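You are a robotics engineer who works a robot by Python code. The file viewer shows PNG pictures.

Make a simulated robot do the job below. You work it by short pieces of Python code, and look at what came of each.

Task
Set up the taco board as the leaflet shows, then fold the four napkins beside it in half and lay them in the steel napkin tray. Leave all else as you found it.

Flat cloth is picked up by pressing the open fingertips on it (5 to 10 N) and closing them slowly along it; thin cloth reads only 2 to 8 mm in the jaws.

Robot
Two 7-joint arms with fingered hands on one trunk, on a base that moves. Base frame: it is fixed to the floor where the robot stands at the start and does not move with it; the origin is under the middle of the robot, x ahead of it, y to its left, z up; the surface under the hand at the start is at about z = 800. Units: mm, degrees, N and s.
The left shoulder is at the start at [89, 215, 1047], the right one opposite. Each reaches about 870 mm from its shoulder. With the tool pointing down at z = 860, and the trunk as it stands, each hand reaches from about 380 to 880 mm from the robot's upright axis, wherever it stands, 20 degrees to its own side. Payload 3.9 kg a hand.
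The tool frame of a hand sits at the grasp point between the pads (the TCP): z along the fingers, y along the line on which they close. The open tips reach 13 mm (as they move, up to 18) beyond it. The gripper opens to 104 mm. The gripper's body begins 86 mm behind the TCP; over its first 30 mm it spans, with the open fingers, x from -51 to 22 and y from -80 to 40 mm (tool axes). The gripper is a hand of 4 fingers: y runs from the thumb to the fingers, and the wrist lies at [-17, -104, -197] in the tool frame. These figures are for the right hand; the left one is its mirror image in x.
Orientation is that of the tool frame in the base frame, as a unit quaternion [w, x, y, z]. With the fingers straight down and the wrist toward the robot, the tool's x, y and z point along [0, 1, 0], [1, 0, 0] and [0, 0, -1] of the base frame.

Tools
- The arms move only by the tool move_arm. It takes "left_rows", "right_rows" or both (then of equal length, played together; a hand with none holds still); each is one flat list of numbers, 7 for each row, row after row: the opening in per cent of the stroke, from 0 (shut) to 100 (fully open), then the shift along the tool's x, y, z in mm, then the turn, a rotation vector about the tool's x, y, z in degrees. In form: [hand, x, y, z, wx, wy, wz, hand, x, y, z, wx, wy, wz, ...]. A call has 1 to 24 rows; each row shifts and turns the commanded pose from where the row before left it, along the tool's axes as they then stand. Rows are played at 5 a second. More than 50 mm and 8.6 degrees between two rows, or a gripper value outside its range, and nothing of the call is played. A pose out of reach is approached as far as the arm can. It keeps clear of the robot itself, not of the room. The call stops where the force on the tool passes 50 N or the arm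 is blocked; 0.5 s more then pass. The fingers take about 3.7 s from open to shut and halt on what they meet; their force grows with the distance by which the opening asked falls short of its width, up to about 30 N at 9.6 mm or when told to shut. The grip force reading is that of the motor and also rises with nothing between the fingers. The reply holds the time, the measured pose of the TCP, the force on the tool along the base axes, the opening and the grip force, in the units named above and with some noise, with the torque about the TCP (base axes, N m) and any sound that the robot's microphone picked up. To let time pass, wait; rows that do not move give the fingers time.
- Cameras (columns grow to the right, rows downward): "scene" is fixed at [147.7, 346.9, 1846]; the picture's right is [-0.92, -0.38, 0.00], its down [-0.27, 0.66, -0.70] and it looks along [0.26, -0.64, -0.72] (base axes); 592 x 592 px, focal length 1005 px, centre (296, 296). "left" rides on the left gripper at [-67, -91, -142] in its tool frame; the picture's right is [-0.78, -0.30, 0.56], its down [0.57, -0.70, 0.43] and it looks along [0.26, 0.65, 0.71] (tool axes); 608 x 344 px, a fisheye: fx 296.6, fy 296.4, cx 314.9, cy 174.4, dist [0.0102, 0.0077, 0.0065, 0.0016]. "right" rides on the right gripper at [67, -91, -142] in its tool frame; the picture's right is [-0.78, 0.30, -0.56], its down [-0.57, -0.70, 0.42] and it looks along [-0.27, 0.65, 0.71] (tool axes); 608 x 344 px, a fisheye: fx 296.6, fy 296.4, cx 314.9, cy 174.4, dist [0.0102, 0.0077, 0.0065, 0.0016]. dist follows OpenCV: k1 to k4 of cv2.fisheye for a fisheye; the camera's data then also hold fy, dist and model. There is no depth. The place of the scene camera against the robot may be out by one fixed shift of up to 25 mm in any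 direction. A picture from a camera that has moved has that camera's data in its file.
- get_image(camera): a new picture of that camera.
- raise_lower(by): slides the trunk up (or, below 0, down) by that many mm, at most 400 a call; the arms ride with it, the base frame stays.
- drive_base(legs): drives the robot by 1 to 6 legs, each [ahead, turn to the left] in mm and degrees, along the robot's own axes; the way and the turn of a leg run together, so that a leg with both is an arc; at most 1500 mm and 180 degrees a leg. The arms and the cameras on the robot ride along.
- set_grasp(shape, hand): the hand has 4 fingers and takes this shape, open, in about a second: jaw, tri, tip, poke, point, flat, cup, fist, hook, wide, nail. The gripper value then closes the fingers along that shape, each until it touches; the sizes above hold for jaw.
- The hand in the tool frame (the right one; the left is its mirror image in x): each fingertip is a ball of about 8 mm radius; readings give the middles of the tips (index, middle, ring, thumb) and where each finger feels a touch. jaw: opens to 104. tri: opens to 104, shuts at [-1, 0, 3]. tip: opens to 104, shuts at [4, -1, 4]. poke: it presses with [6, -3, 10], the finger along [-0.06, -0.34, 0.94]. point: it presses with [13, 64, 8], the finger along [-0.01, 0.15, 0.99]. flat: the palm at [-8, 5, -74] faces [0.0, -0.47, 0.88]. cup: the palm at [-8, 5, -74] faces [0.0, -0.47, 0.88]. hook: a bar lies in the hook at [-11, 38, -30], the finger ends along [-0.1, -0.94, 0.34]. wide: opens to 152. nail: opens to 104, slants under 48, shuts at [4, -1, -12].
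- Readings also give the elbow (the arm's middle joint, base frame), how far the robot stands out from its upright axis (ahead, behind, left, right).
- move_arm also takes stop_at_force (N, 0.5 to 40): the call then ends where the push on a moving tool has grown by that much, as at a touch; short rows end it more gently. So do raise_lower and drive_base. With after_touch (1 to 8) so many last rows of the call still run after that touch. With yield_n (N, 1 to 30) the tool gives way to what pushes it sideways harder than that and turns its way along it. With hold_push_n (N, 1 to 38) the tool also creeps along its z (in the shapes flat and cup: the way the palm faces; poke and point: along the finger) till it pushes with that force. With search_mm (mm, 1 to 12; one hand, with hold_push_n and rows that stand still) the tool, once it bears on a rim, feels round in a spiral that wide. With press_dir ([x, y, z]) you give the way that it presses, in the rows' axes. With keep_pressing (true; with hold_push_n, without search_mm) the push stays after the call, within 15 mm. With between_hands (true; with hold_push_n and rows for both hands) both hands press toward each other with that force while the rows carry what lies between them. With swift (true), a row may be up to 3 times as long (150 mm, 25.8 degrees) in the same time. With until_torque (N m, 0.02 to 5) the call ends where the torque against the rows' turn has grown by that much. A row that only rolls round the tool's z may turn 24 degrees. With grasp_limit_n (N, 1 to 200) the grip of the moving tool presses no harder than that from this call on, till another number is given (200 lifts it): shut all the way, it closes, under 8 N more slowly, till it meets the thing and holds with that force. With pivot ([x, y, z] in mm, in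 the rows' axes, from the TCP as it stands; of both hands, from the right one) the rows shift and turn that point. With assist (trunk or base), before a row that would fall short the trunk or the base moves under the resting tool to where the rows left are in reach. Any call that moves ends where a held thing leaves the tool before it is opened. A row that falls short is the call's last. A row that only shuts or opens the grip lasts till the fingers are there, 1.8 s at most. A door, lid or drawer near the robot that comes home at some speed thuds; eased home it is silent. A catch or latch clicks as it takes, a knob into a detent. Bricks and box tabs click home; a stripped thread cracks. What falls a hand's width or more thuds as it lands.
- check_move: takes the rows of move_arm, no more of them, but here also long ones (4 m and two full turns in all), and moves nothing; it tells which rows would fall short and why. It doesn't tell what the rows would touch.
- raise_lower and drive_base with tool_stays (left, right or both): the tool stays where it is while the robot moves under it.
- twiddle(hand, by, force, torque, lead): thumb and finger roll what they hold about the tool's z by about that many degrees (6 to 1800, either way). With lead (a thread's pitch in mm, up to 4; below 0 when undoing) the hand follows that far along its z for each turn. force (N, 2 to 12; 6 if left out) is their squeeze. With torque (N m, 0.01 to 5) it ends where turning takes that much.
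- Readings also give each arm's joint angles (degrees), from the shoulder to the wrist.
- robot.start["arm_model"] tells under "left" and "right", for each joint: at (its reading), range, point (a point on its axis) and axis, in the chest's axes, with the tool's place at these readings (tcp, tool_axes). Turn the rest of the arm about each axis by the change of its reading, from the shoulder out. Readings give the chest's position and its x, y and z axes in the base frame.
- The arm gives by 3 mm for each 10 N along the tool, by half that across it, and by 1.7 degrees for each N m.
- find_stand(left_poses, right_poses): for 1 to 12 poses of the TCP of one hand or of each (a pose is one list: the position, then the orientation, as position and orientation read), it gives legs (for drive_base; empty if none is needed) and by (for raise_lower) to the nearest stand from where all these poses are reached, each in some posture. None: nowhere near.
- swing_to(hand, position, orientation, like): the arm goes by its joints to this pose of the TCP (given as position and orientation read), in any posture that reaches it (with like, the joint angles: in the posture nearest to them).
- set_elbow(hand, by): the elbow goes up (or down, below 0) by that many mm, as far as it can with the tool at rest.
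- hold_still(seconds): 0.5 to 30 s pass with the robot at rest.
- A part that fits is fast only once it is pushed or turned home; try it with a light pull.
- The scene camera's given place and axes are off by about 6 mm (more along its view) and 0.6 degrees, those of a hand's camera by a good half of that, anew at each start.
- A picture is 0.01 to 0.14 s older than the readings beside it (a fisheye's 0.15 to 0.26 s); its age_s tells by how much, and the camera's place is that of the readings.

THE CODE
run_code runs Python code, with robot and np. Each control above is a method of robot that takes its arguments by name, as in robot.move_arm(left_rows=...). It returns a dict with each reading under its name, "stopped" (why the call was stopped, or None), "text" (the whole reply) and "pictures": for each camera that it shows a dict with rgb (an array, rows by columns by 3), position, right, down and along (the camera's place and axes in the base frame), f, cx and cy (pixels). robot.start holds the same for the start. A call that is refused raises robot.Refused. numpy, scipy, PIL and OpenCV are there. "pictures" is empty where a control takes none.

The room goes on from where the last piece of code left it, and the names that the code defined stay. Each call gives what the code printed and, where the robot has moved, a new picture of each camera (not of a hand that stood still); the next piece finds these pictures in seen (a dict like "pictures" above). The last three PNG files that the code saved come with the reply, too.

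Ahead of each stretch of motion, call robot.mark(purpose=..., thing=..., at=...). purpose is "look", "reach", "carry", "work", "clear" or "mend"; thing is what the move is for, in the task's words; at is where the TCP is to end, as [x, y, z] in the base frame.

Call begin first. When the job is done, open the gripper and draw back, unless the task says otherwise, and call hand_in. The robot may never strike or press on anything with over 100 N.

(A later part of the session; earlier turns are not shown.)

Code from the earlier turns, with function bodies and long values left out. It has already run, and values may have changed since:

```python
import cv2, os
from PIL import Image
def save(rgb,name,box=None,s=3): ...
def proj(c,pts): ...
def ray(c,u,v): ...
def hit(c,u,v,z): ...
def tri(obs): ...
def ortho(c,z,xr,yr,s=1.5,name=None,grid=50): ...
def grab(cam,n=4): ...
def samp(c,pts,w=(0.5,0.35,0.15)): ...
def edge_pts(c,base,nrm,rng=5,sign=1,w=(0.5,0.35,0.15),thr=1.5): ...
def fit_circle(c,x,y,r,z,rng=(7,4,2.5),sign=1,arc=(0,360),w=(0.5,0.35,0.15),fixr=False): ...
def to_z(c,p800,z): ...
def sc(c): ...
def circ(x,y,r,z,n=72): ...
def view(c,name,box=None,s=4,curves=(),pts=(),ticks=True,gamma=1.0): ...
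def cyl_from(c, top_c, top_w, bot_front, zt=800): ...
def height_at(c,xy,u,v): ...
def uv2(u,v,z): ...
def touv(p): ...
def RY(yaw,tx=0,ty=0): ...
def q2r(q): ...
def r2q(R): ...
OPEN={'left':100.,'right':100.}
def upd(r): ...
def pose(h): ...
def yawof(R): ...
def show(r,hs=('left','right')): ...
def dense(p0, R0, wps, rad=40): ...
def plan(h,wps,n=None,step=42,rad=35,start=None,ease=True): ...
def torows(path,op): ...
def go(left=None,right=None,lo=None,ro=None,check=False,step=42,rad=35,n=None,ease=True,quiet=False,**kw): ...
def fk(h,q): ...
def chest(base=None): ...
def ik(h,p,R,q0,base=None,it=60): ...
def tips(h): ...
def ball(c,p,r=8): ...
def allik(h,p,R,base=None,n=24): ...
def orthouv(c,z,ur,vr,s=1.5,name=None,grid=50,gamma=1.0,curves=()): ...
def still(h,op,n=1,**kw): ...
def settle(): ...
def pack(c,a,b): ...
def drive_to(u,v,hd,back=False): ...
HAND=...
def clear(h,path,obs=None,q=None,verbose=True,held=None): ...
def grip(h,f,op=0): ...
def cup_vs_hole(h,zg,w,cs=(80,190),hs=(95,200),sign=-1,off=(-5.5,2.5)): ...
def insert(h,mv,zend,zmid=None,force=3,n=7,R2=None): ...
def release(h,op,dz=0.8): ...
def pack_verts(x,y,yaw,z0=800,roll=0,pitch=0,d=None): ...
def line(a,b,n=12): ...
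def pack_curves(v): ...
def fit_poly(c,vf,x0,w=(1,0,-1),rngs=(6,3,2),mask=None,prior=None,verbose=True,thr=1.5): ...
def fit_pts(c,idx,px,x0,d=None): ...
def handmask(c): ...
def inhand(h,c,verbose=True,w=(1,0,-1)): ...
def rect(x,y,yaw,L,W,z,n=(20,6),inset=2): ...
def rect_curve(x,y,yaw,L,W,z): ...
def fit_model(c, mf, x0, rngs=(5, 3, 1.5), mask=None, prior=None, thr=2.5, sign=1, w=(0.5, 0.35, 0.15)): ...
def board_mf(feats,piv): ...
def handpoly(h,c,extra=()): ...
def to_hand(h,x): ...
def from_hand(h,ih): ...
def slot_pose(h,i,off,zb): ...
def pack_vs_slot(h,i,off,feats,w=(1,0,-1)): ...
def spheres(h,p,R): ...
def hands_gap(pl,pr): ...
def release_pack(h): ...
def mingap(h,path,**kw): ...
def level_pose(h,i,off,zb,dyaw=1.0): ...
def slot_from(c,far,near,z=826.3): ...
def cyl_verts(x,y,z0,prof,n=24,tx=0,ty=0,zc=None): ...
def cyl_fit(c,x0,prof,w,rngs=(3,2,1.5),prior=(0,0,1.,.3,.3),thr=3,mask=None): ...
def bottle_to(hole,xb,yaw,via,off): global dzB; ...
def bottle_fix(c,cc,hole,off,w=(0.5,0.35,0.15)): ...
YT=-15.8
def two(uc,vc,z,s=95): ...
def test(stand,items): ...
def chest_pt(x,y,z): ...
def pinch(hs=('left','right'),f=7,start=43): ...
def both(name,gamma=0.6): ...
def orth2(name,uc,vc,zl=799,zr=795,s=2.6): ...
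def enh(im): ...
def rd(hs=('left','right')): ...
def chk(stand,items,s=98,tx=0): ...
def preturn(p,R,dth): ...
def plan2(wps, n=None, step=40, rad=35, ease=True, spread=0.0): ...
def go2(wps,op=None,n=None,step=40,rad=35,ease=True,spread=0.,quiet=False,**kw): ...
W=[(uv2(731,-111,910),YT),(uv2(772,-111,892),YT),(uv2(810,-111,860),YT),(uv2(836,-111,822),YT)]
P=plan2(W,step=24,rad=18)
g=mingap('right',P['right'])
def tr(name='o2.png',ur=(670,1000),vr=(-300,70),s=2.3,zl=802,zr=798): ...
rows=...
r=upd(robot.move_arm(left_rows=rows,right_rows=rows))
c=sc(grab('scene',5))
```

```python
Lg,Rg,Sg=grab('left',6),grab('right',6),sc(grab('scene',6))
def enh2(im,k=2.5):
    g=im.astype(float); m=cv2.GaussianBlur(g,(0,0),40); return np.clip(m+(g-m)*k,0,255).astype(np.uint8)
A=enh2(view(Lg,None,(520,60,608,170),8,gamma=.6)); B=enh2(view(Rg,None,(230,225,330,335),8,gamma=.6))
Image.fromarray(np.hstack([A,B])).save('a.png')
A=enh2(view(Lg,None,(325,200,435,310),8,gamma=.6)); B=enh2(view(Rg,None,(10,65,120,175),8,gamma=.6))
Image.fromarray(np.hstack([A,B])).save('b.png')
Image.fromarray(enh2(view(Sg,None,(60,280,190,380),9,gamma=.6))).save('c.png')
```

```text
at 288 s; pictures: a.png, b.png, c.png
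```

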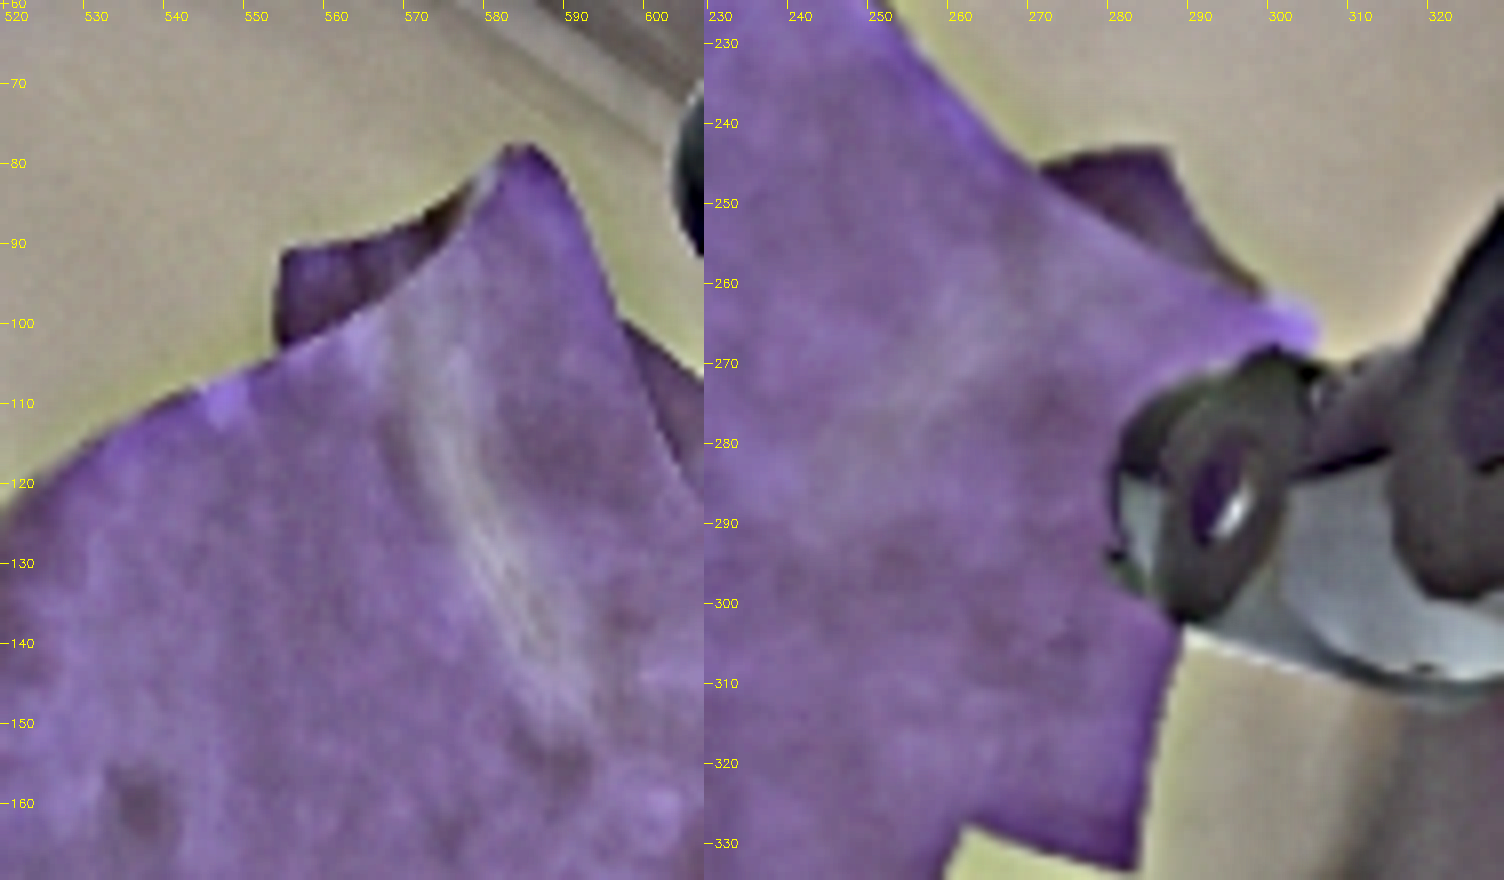

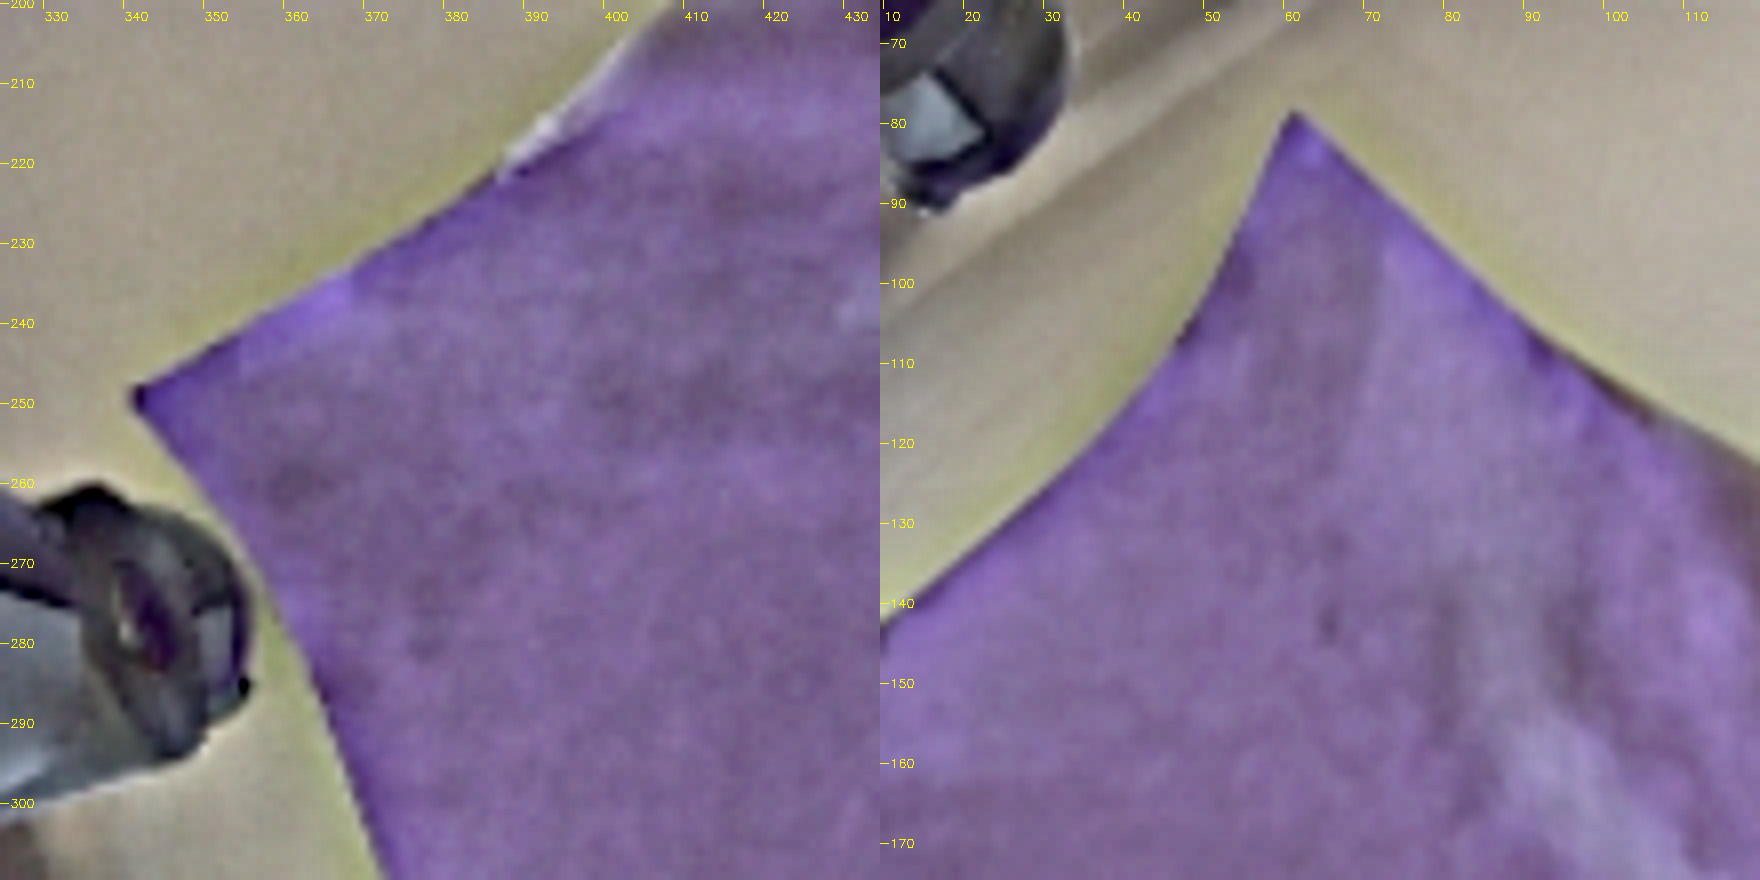

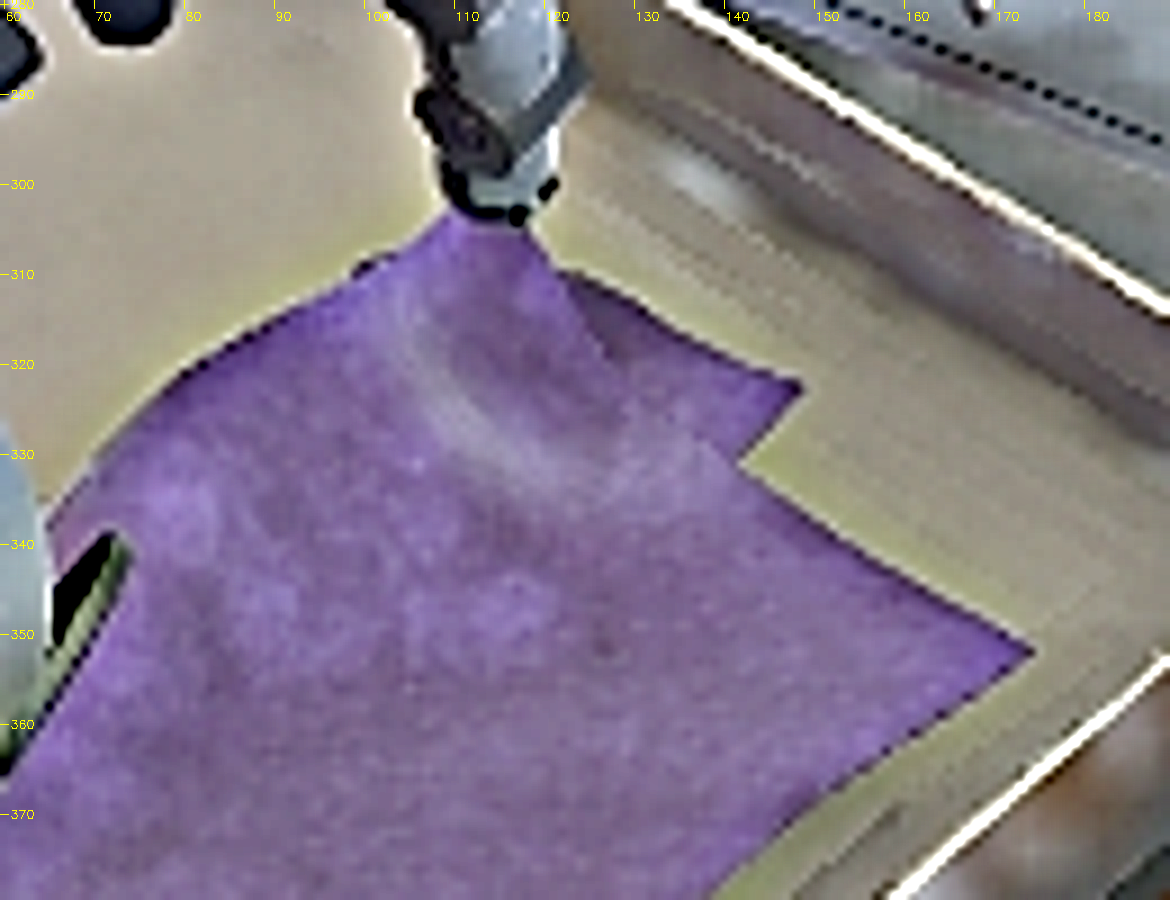

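```python
def Lr(c,du=-7,dv=5,dz=-4):
    c=dict(c); c['position']=np.array(c['position'])+uv2(du,dv,dz); return c
L2=Lr(Lg)
for nm,a,b in (('right crest',(585,78),(306,265)),('low piece',(554.5,91),(287.5,243)),('left crest',(340.5,249),(61,78.5))):
    p,e=tri([(L2,*a),(Rg,*b)]); print(nm,touv(p),e, 'scene px',proj(Sg,p+uv2(5,-2,3)).round(1))
for nm,a in (('T right',(174.5,352)),('B right',(148.5,322.5))): print(nm,touv(hit(Sg,*a,802)))
print('B right, right cam',touv(hit(Rg,283.5,333.5,798)))
# floor corner check between the two cameras
for px in ((262,328),):
    print(touv(hit(Rg,*px,798)))
```

```text
right crest [ 849.1 -242.8  809.7] [array([-0.1, -0.1]), array([-0.1,  0.1])] scene px [113.9 302. ]
low piece [ 872.1 -230.2  782.6] [array([-0. , -0.1]), array([-0.,  0.])] scene px [ 98.8 312.9]
left crest [845.3   2.  829.8] [array([-0.4, -0.6]), array([-0.5,  0.5])] scene px [-23.8 401.5]
T right [ 729.1 -235.5  802. ]
B right [ 795.6 -253.2  802. ]
B right, right cam [ 790.6 -251.1  798. ]
[ 787.2 -232.2  798. ]
at 288 s; pictures: none, as the robot has not moved
```

```python
pl,pr=uv2(852,-14,820.5),uv2(838,-219,815.5)
wl=[(uv2(852,-14,850),RY(YT)),(pl,RY(YT))]; wr=[(uv2(838,-219,845),RY(YT)),(pr,RY(YT))]
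clear('left',plan('left',wl,n=6)); g=mingap('right',plan('right',wr,n=6))
robot.mark(purpose='mend',thing='purple napkin',at=[float(x) for x in pr])
if g>12:
    r=go(left=wl,right=wr,lo=50,ro=50,n=6)
    r=still(('left','right'),0,1); show(r)
settle(); rd()
c=sc(grab('scene',5)); orthouv(c,801,(670,1000),(-300,70),2.5,'b.png',gamma=.6)
both('now.png'); tr()
```

```text
margin 23 err 0.0 q [ 76.  -0. -77.  30.  45. -58.  73.] {}
margin 47 err 0.0 q [ 57.  34. -47.  49.  57. -48.   9.] {'brown': (25, 'forearm'), 'browncap': (40, 'forearm'), 'yellow': (45, 'forearm')}
t 289.9 stopped: None base [176.9, 153.3, -28.4] chest z 1150.5
left [ 816.  -245.5  820.2] uv [852.  -14.  820.2] yaw -15.7 z [ 0.003  0.002 -1.   ] F [0.0, 0.3, 0.1] T [-0.03, 0.02, -0.01] w 51.9 g 0.1 
   tips [[-9.3, 34.1, 4.2], [11.1, 34.4, 3.6], [30.0, -6.9, -53.9], [-0.1, -35.0, 3.4]] q [75.2, -1.8, -72.7, 27.9, 40.3, -58.7, 70.8] elbow [540.1, 95.0, 1073.0]
right [ 746.7 -438.6  815. ] uv [ 837.9 -218.7  815. ] yaw -15.8 z [ 0.002  0.001 -1.   ] F [-0.3, 0.3, -0.3] T [-0.04, -0.06, -0.03] w 51.2 g 0.0 
   tips [[10.1, 34.3, 4.1], [-10.7, 34.4, 3.6], [-30.3, -7.1, -54.2], [0.2, -34.3, 2.6]] q [57.6, 34.4, -47.8, 49.7, 57.5, -48.0, 9.5] elbow [320.0, -288.0, 1050.0]
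   left joints allow a turn about the tool's z of : [50.0, 0.0]
   right joints allow a turn about the tool's z of : [30.0, -10.0]
t 293.0 stopped: None base [176.9, 153.3, -28.4] chest z 1150.5
left [ 815.7 -245.3  821.5] uv [851.7 -13.9 821.5] yaw -15.7 z [ 0.004  0.005 -1.   ] F [0.1, 0.3, 2.5] T [-0.05, 0.07, -0.01] w 0.0 g 14.1 
   tips [[-7.0, 2.6, 3.9], [10.5, 1.7, 4.4], [29.9, -7.6, -59.5], [-0.3, -14.1, 4.0]] q [75.3, -1.8, -72.6, 28.0, 40.4, -58.8, 70.7] elbow [540.3, 95.1, 1074.0]
right [ 746.6 -438.3  816. ] uv [ 837.7 -218.5  816. ] yaw -15.8 z [ 0.002  0.001 -1.   ] F [-0.3, 0.3, 0.3] T [-0.04, -0.1, -0.02] w 0.0 g 14.2 
   tips [[7.0, 6.0, 4.5], [-10.5, 5.2, 4.9], [-29.7, -6.6, -62.0], [-1.9, -8.8, 5.9]] q [57.6, 34.4, -47.8, 49.8, 57.5, -48.1, 9.5] elbow [320.0, -288.0, 1050.0]
   left_mean force : [0.14, 0.26, 0.8]
   right_mean force : [-0.46, 0.25, 0.14]
   left joints allow a turn about the tool's z of : [50.0, 0.0]
   right joints allow a turn about the tool's z of : [30.0, -10.0]
left [851.6 -13.8 821.5] [[-7.0, 2.6, 3.9], [10.5, 1.7, 4.4], [30.3, -5.7, -63.8], [-0.3, -14.1, 4.0]] w 0.0 g 14.0 F [0.3, 0.1, 2.5] T [-0.04, 0.09, -0.01]
right [ 837.7 -218.4  816. ] [[7.0, 6.0, 4.5], [-10.5, 5.2, 4.9], [-30.7, -5.8, -62.2], [-1.9, -8.8, 5.9]] w 0.0 g 14.3 F [-0.6, 0.2, 0.5] T [-0.02, -0.12, -0.02]
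at 293 s; pictures: scene, right, left, b.png, now.png, o2.png
```

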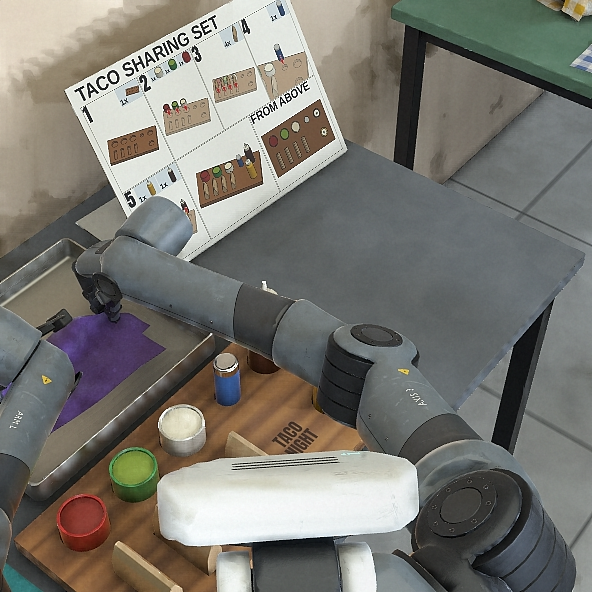

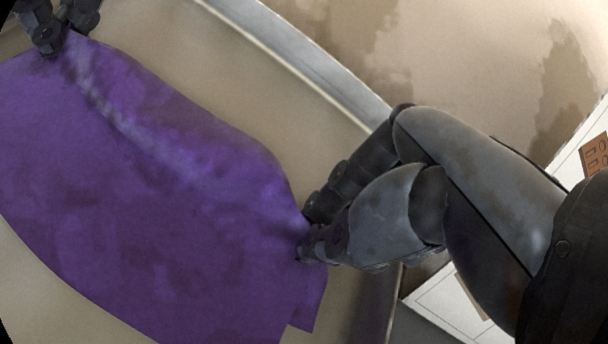

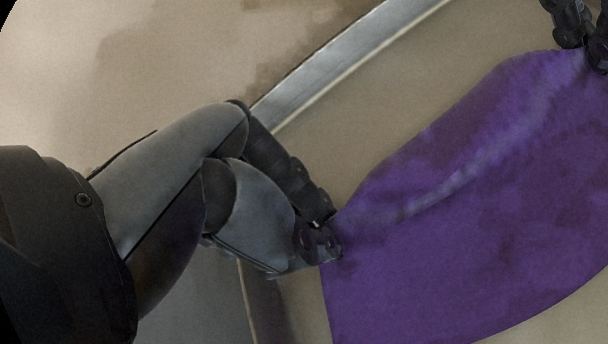

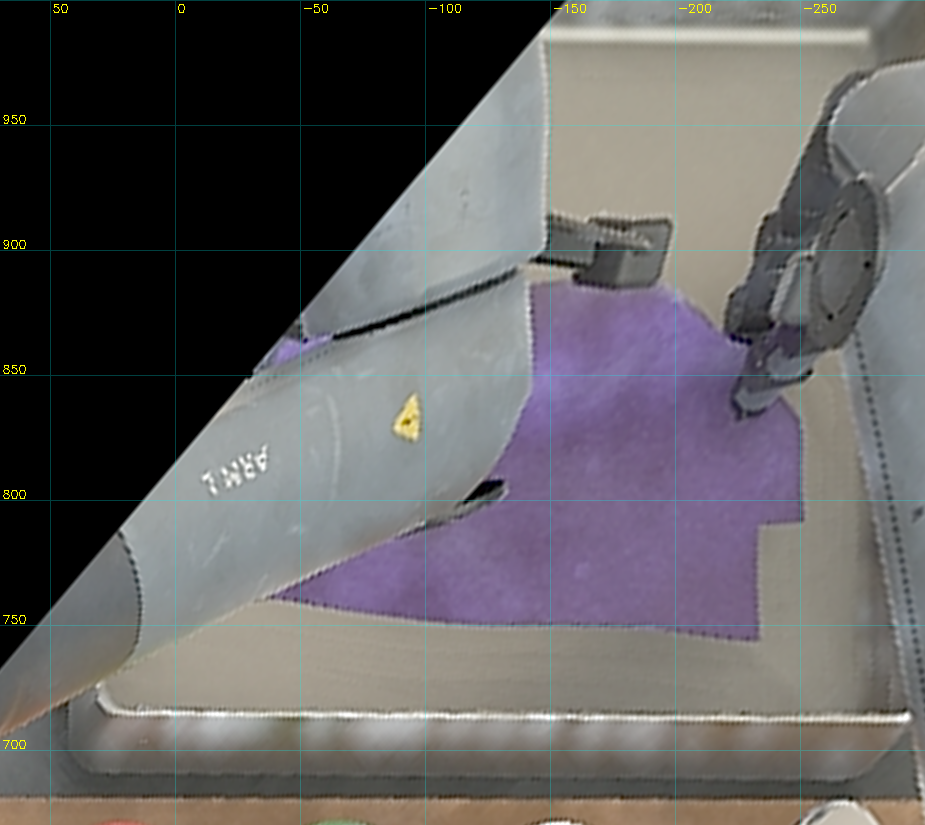

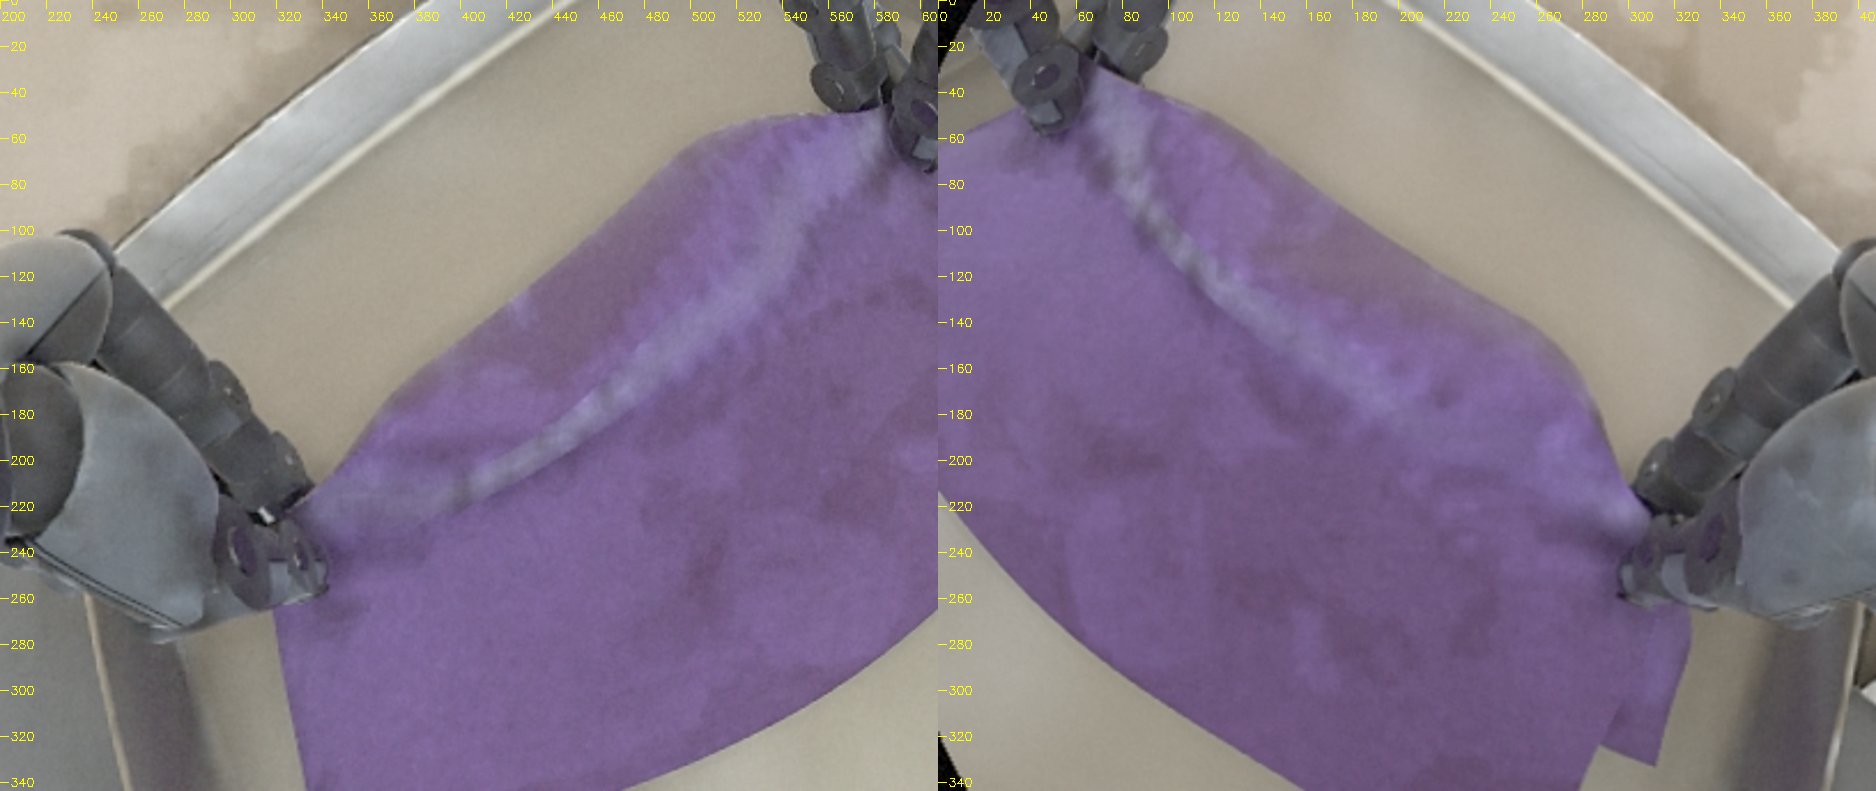

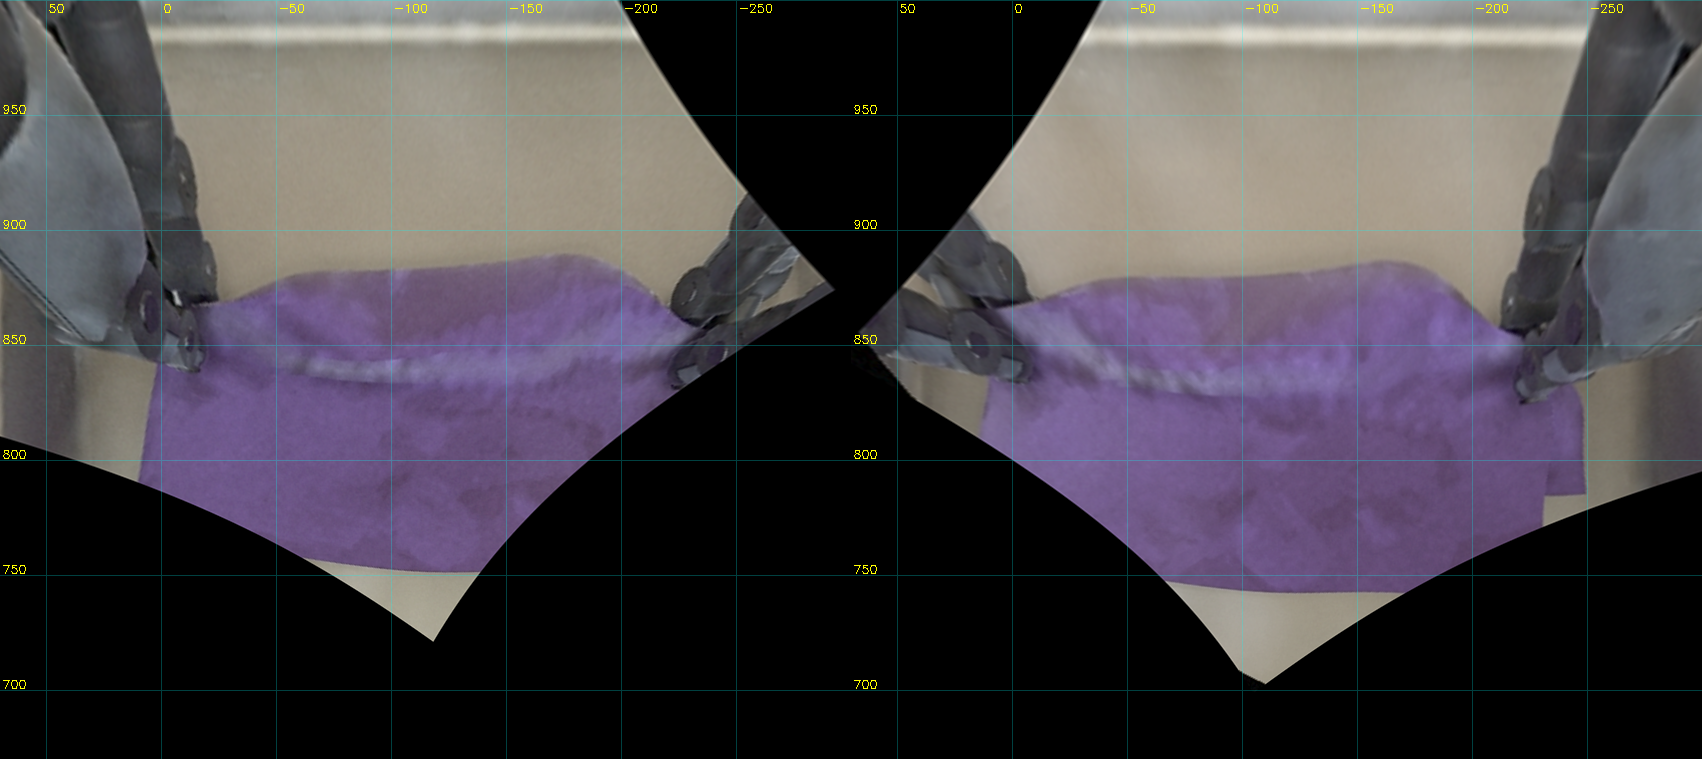

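```python
robot.mark(purpose='mend',thing='purple napkin',at=[float(x) for x in uv2(752,-214,935)])
W=[(uv2(822,-114,880),YT),(uv2(757,-111,938),YT)]
r=go2(W,step=28,rad=35,op=0)
settle(); rd()
c=sc(grab('scene',5)); view(c,'a.png',(0,220,230,460),4,gamma=.6)
both('now.png'); tr()
```

```text
t 295.4 stopped: None base [176.9, 153.3, -28.5] chest z 1151.2
left [ 733.6 -215.7  939.2] uv [764.6  -7.8 939.2] yaw -15.7 z [-0.001 -0.006 -1.   ] F [0.2, 0.4, 0.2] T [-0.04, 0.05, -0.01] w 0.0 g 14.0 
   tips [[-7.3, 2.5, 3.9], [10.5, 1.7, 4.4], [29.6, -4.1, -64.1], [-0.3, -14.1, 4.0]] q [71.3, 18.3, -63.1, 78.3, 34.4, -88.7, 81.4] elbow [607.1, 174.9, 1082.0]
right [ 663.7 -409.6  935. ] uv [ 750.2 -213.4  935. ] yaw -15.4 z [-0.003 -0.002 -1.   ] F [-0.1, 0.0, -0.4] T [-0.01, -0.05, -0.01] w 0.0 g 14.3 
   tips [[7.0, 6.0, 4.5], [-10.5, 5.2, 4.9], [-30.3, -4.7, -63.6], [-1.9, -8.8, 5.9]] q [47.4, 56.5, -38.5, 91.2, 57.2, -65.1, 23.9] elbow [216.1, -347.9, 1072.0]
   left joints allow a turn about the tool's z of : [110.0, -50.0]
   right joints allow a turn about the tool's z of : [30.0, -70.0]
left [764.5  -7.9 939.2] [[-7.3, 2.5, 3.9], [10.5, 1.7, 4.4], [29.6, -4.1, -64.1], [-0.3, -14.1, 4.0]] w 0.0 g 14.1 F [0.1, 0.2, 0.2] T [0.0, 0.04, 0.0]
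right [ 750.3 -213.7  934.7] [[7.0, 6.0, 4.5], [-10.5, 5.2, 4.9], [-30.3, -4.7, -63.6], [-1.9, -8.8, 5.9]] w 0.0 g 14.0 F [-0.7, 0.3, -0.3] T [-0.04, -0.12, -0.02]
at 296 s; pictures: scene, right, left, a.png, now.png, o2.png
```

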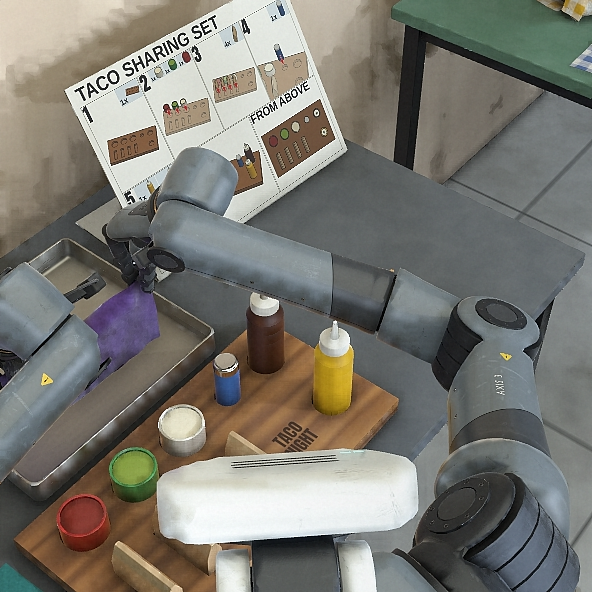

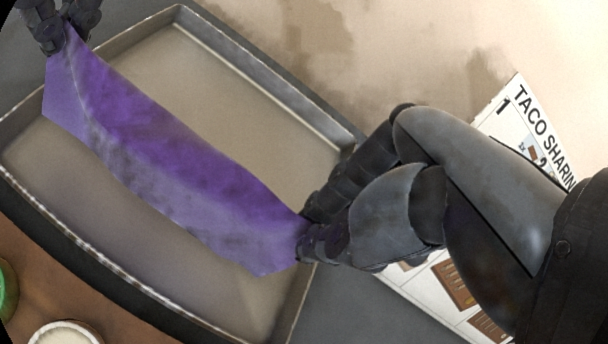

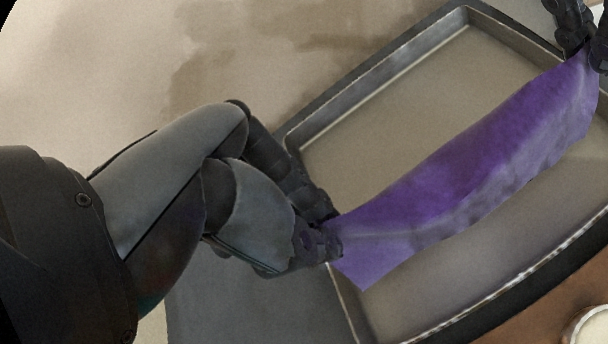

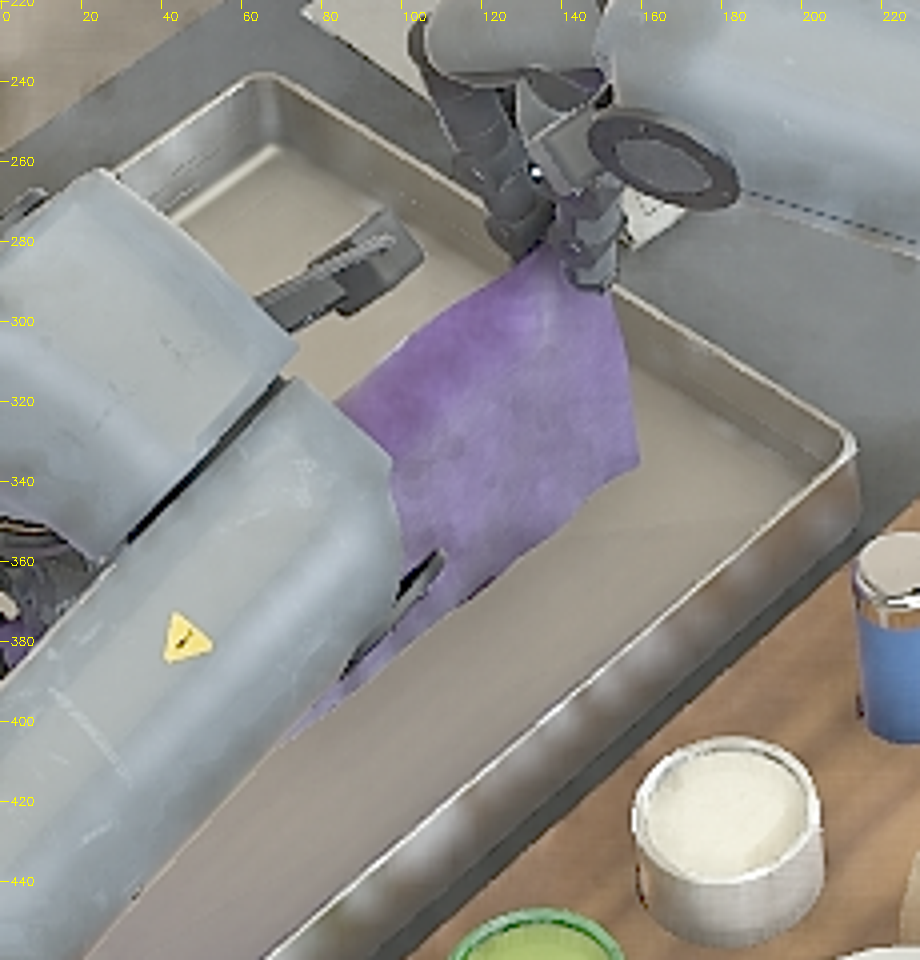

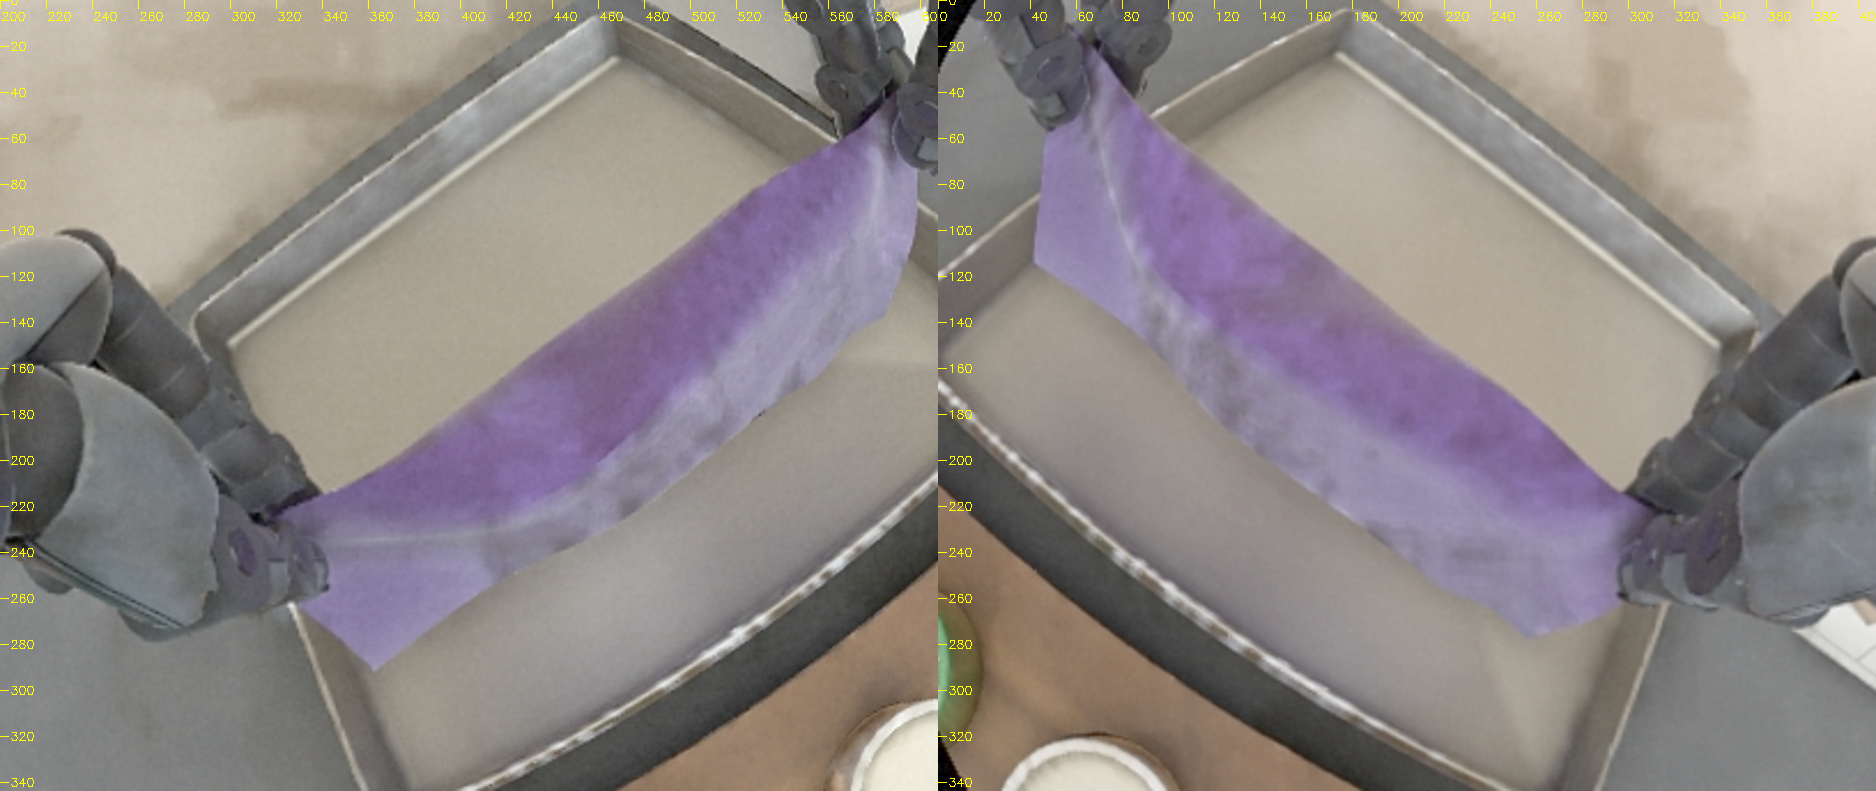

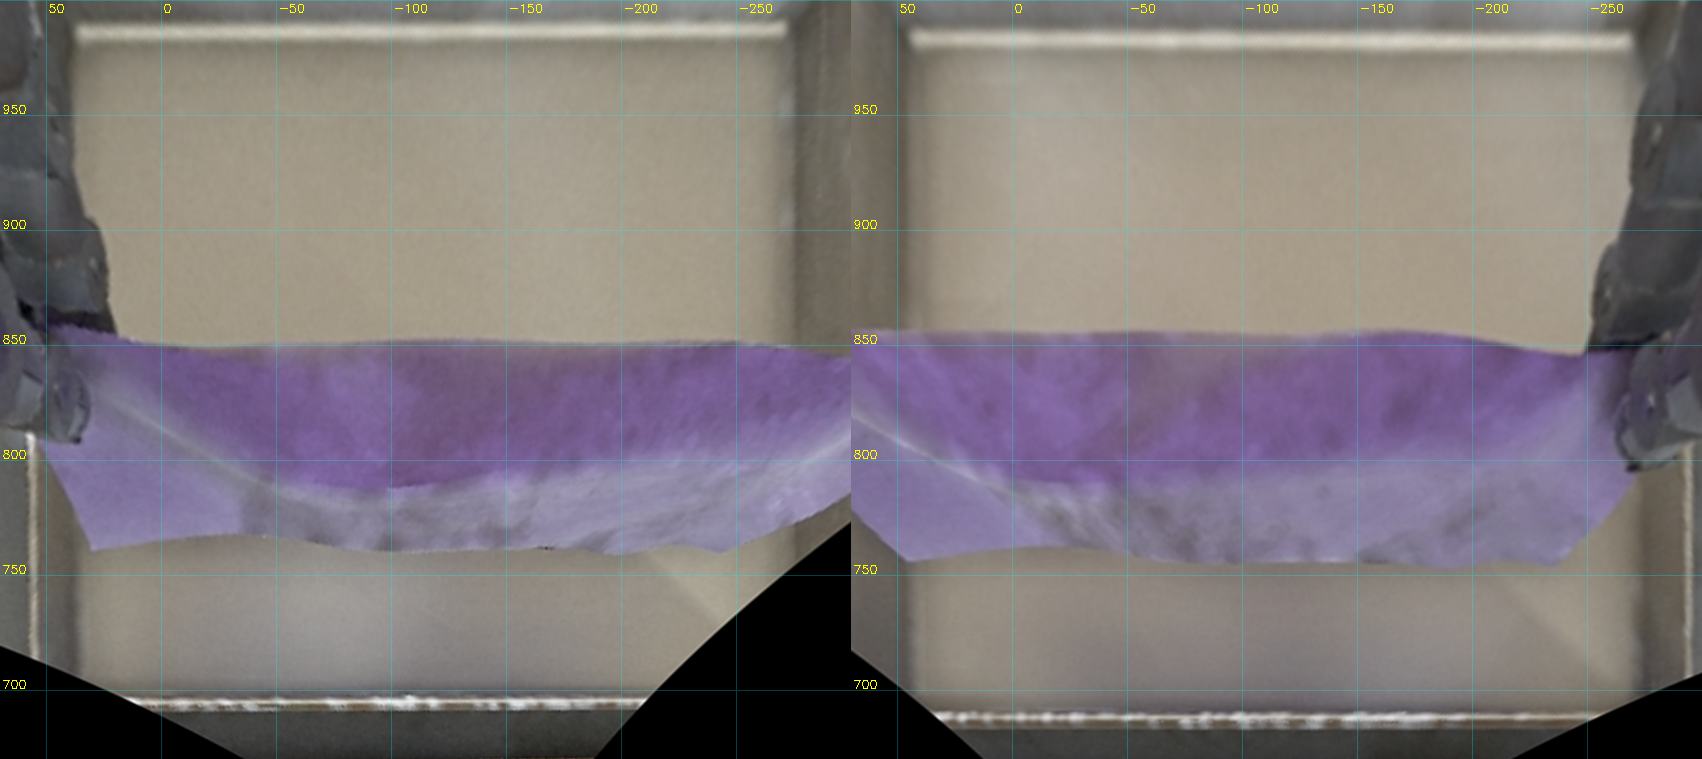

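```python
robot.mark(purpose='mend',thing='purple napkin',at=[float(x) for x in uv2(842,-213,819)])
W=[(uv2(752,-111,906),YT),(uv2(792,-111,884),YT),(uv2(826,-111,852),YT),(uv2(849,-111,821.5),YT)]
P=plan2(W,step=22,rad=15); clear('left',P['left']); g=mingap('right',P['right'])
if g>15:
    r=go2(W,step=22,rad=15)
settle(); rd()
c=sc(grab('scene',5)); orthouv(c,801,(670,1000),(-300,70),2.5,'b.png',gamma=.6)
both('now.png'); tr()
```

```text
margin 25 err 0.0 q [ 77.   2. -81.  32.  48. -58.  73.] {}
margin 47 err 0.0 q [ 59.  34. -50.  49.  59. -48.  10.] {'brown': (31, 'forearm'), 'browncap': (47, 'forearm'), 'yellow': (43, 'forearm')}
t 298.5 stopped: None base [176.9, 153.3, -28.4] chest z 1150.9
left [ 820.9 -241.6  824.8] uv [855.7  -9.  824.8] yaw -16.3 z [-0.003 -0.002 -1.   ] F [-0.1, 0.3, 0.4] T [-0.02, 0.01, 0.0] w 0.0 g 13.8 
   tips [[-7.3, 2.5, 3.9], [10.5, 1.7, 4.4], [29.6, -4.1, -64.1], [-0.3, -14.1, 4.0]] q [74.6, 0.3, -71.2, 30.8, 39.5, -59.2, 70.1] elbow [549.1, 103.1, 1072.9]
right [ 751.3 -434.6  819.4] uv [ 841.2 -213.6  819.4] yaw -15.9 z [ 0.003 -0.    -1.   ] F [-0.6, 0.6, 0.1] T [-0.09, -0.09, -0.05] w 0.0 g 14.4 
   tips [[7.0, 6.0, 4.5], [-10.5, 5.2, 4.9], [-30.3, -4.7, -63.6], [-1.9, -8.8, 5.9]] q [58.0, 33.5, -47.1, 49.2, 56.5, -48.6, 9.8] elbow [323.9, -285.1, 1051.2]
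   left joints allow a turn about the tool's z of : [50.0, 0.0]
   right joints allow a turn about the tool's z of : [30.0, -10.0]
left [855.6  -8.9 824.7] [[-7.3, 2.5, 3.9], [10.5, 1.7, 4.4], [29.6, -4.1, -64.1], [-0.3, -14.1, 4.0]] w 0.0 g 13.9 F [0.1, 0.2, 0.6] T [-0.01, 0.02, 0.0]
right [ 841.2 -213.7  819.5] [[7.0, 6.0, 4.5], [-10.5, 5.2, 4.9], [-30.3, -4.7, -63.6], [-1.9, -8.8, 5.9]] w 0.0 g 14.4 F [-0.6, 0.1, 0.1] T [-0.02, -0.08, -0.02]
at 299 s; pictures: scene, right, left, b.png, now.png, o2.png
```

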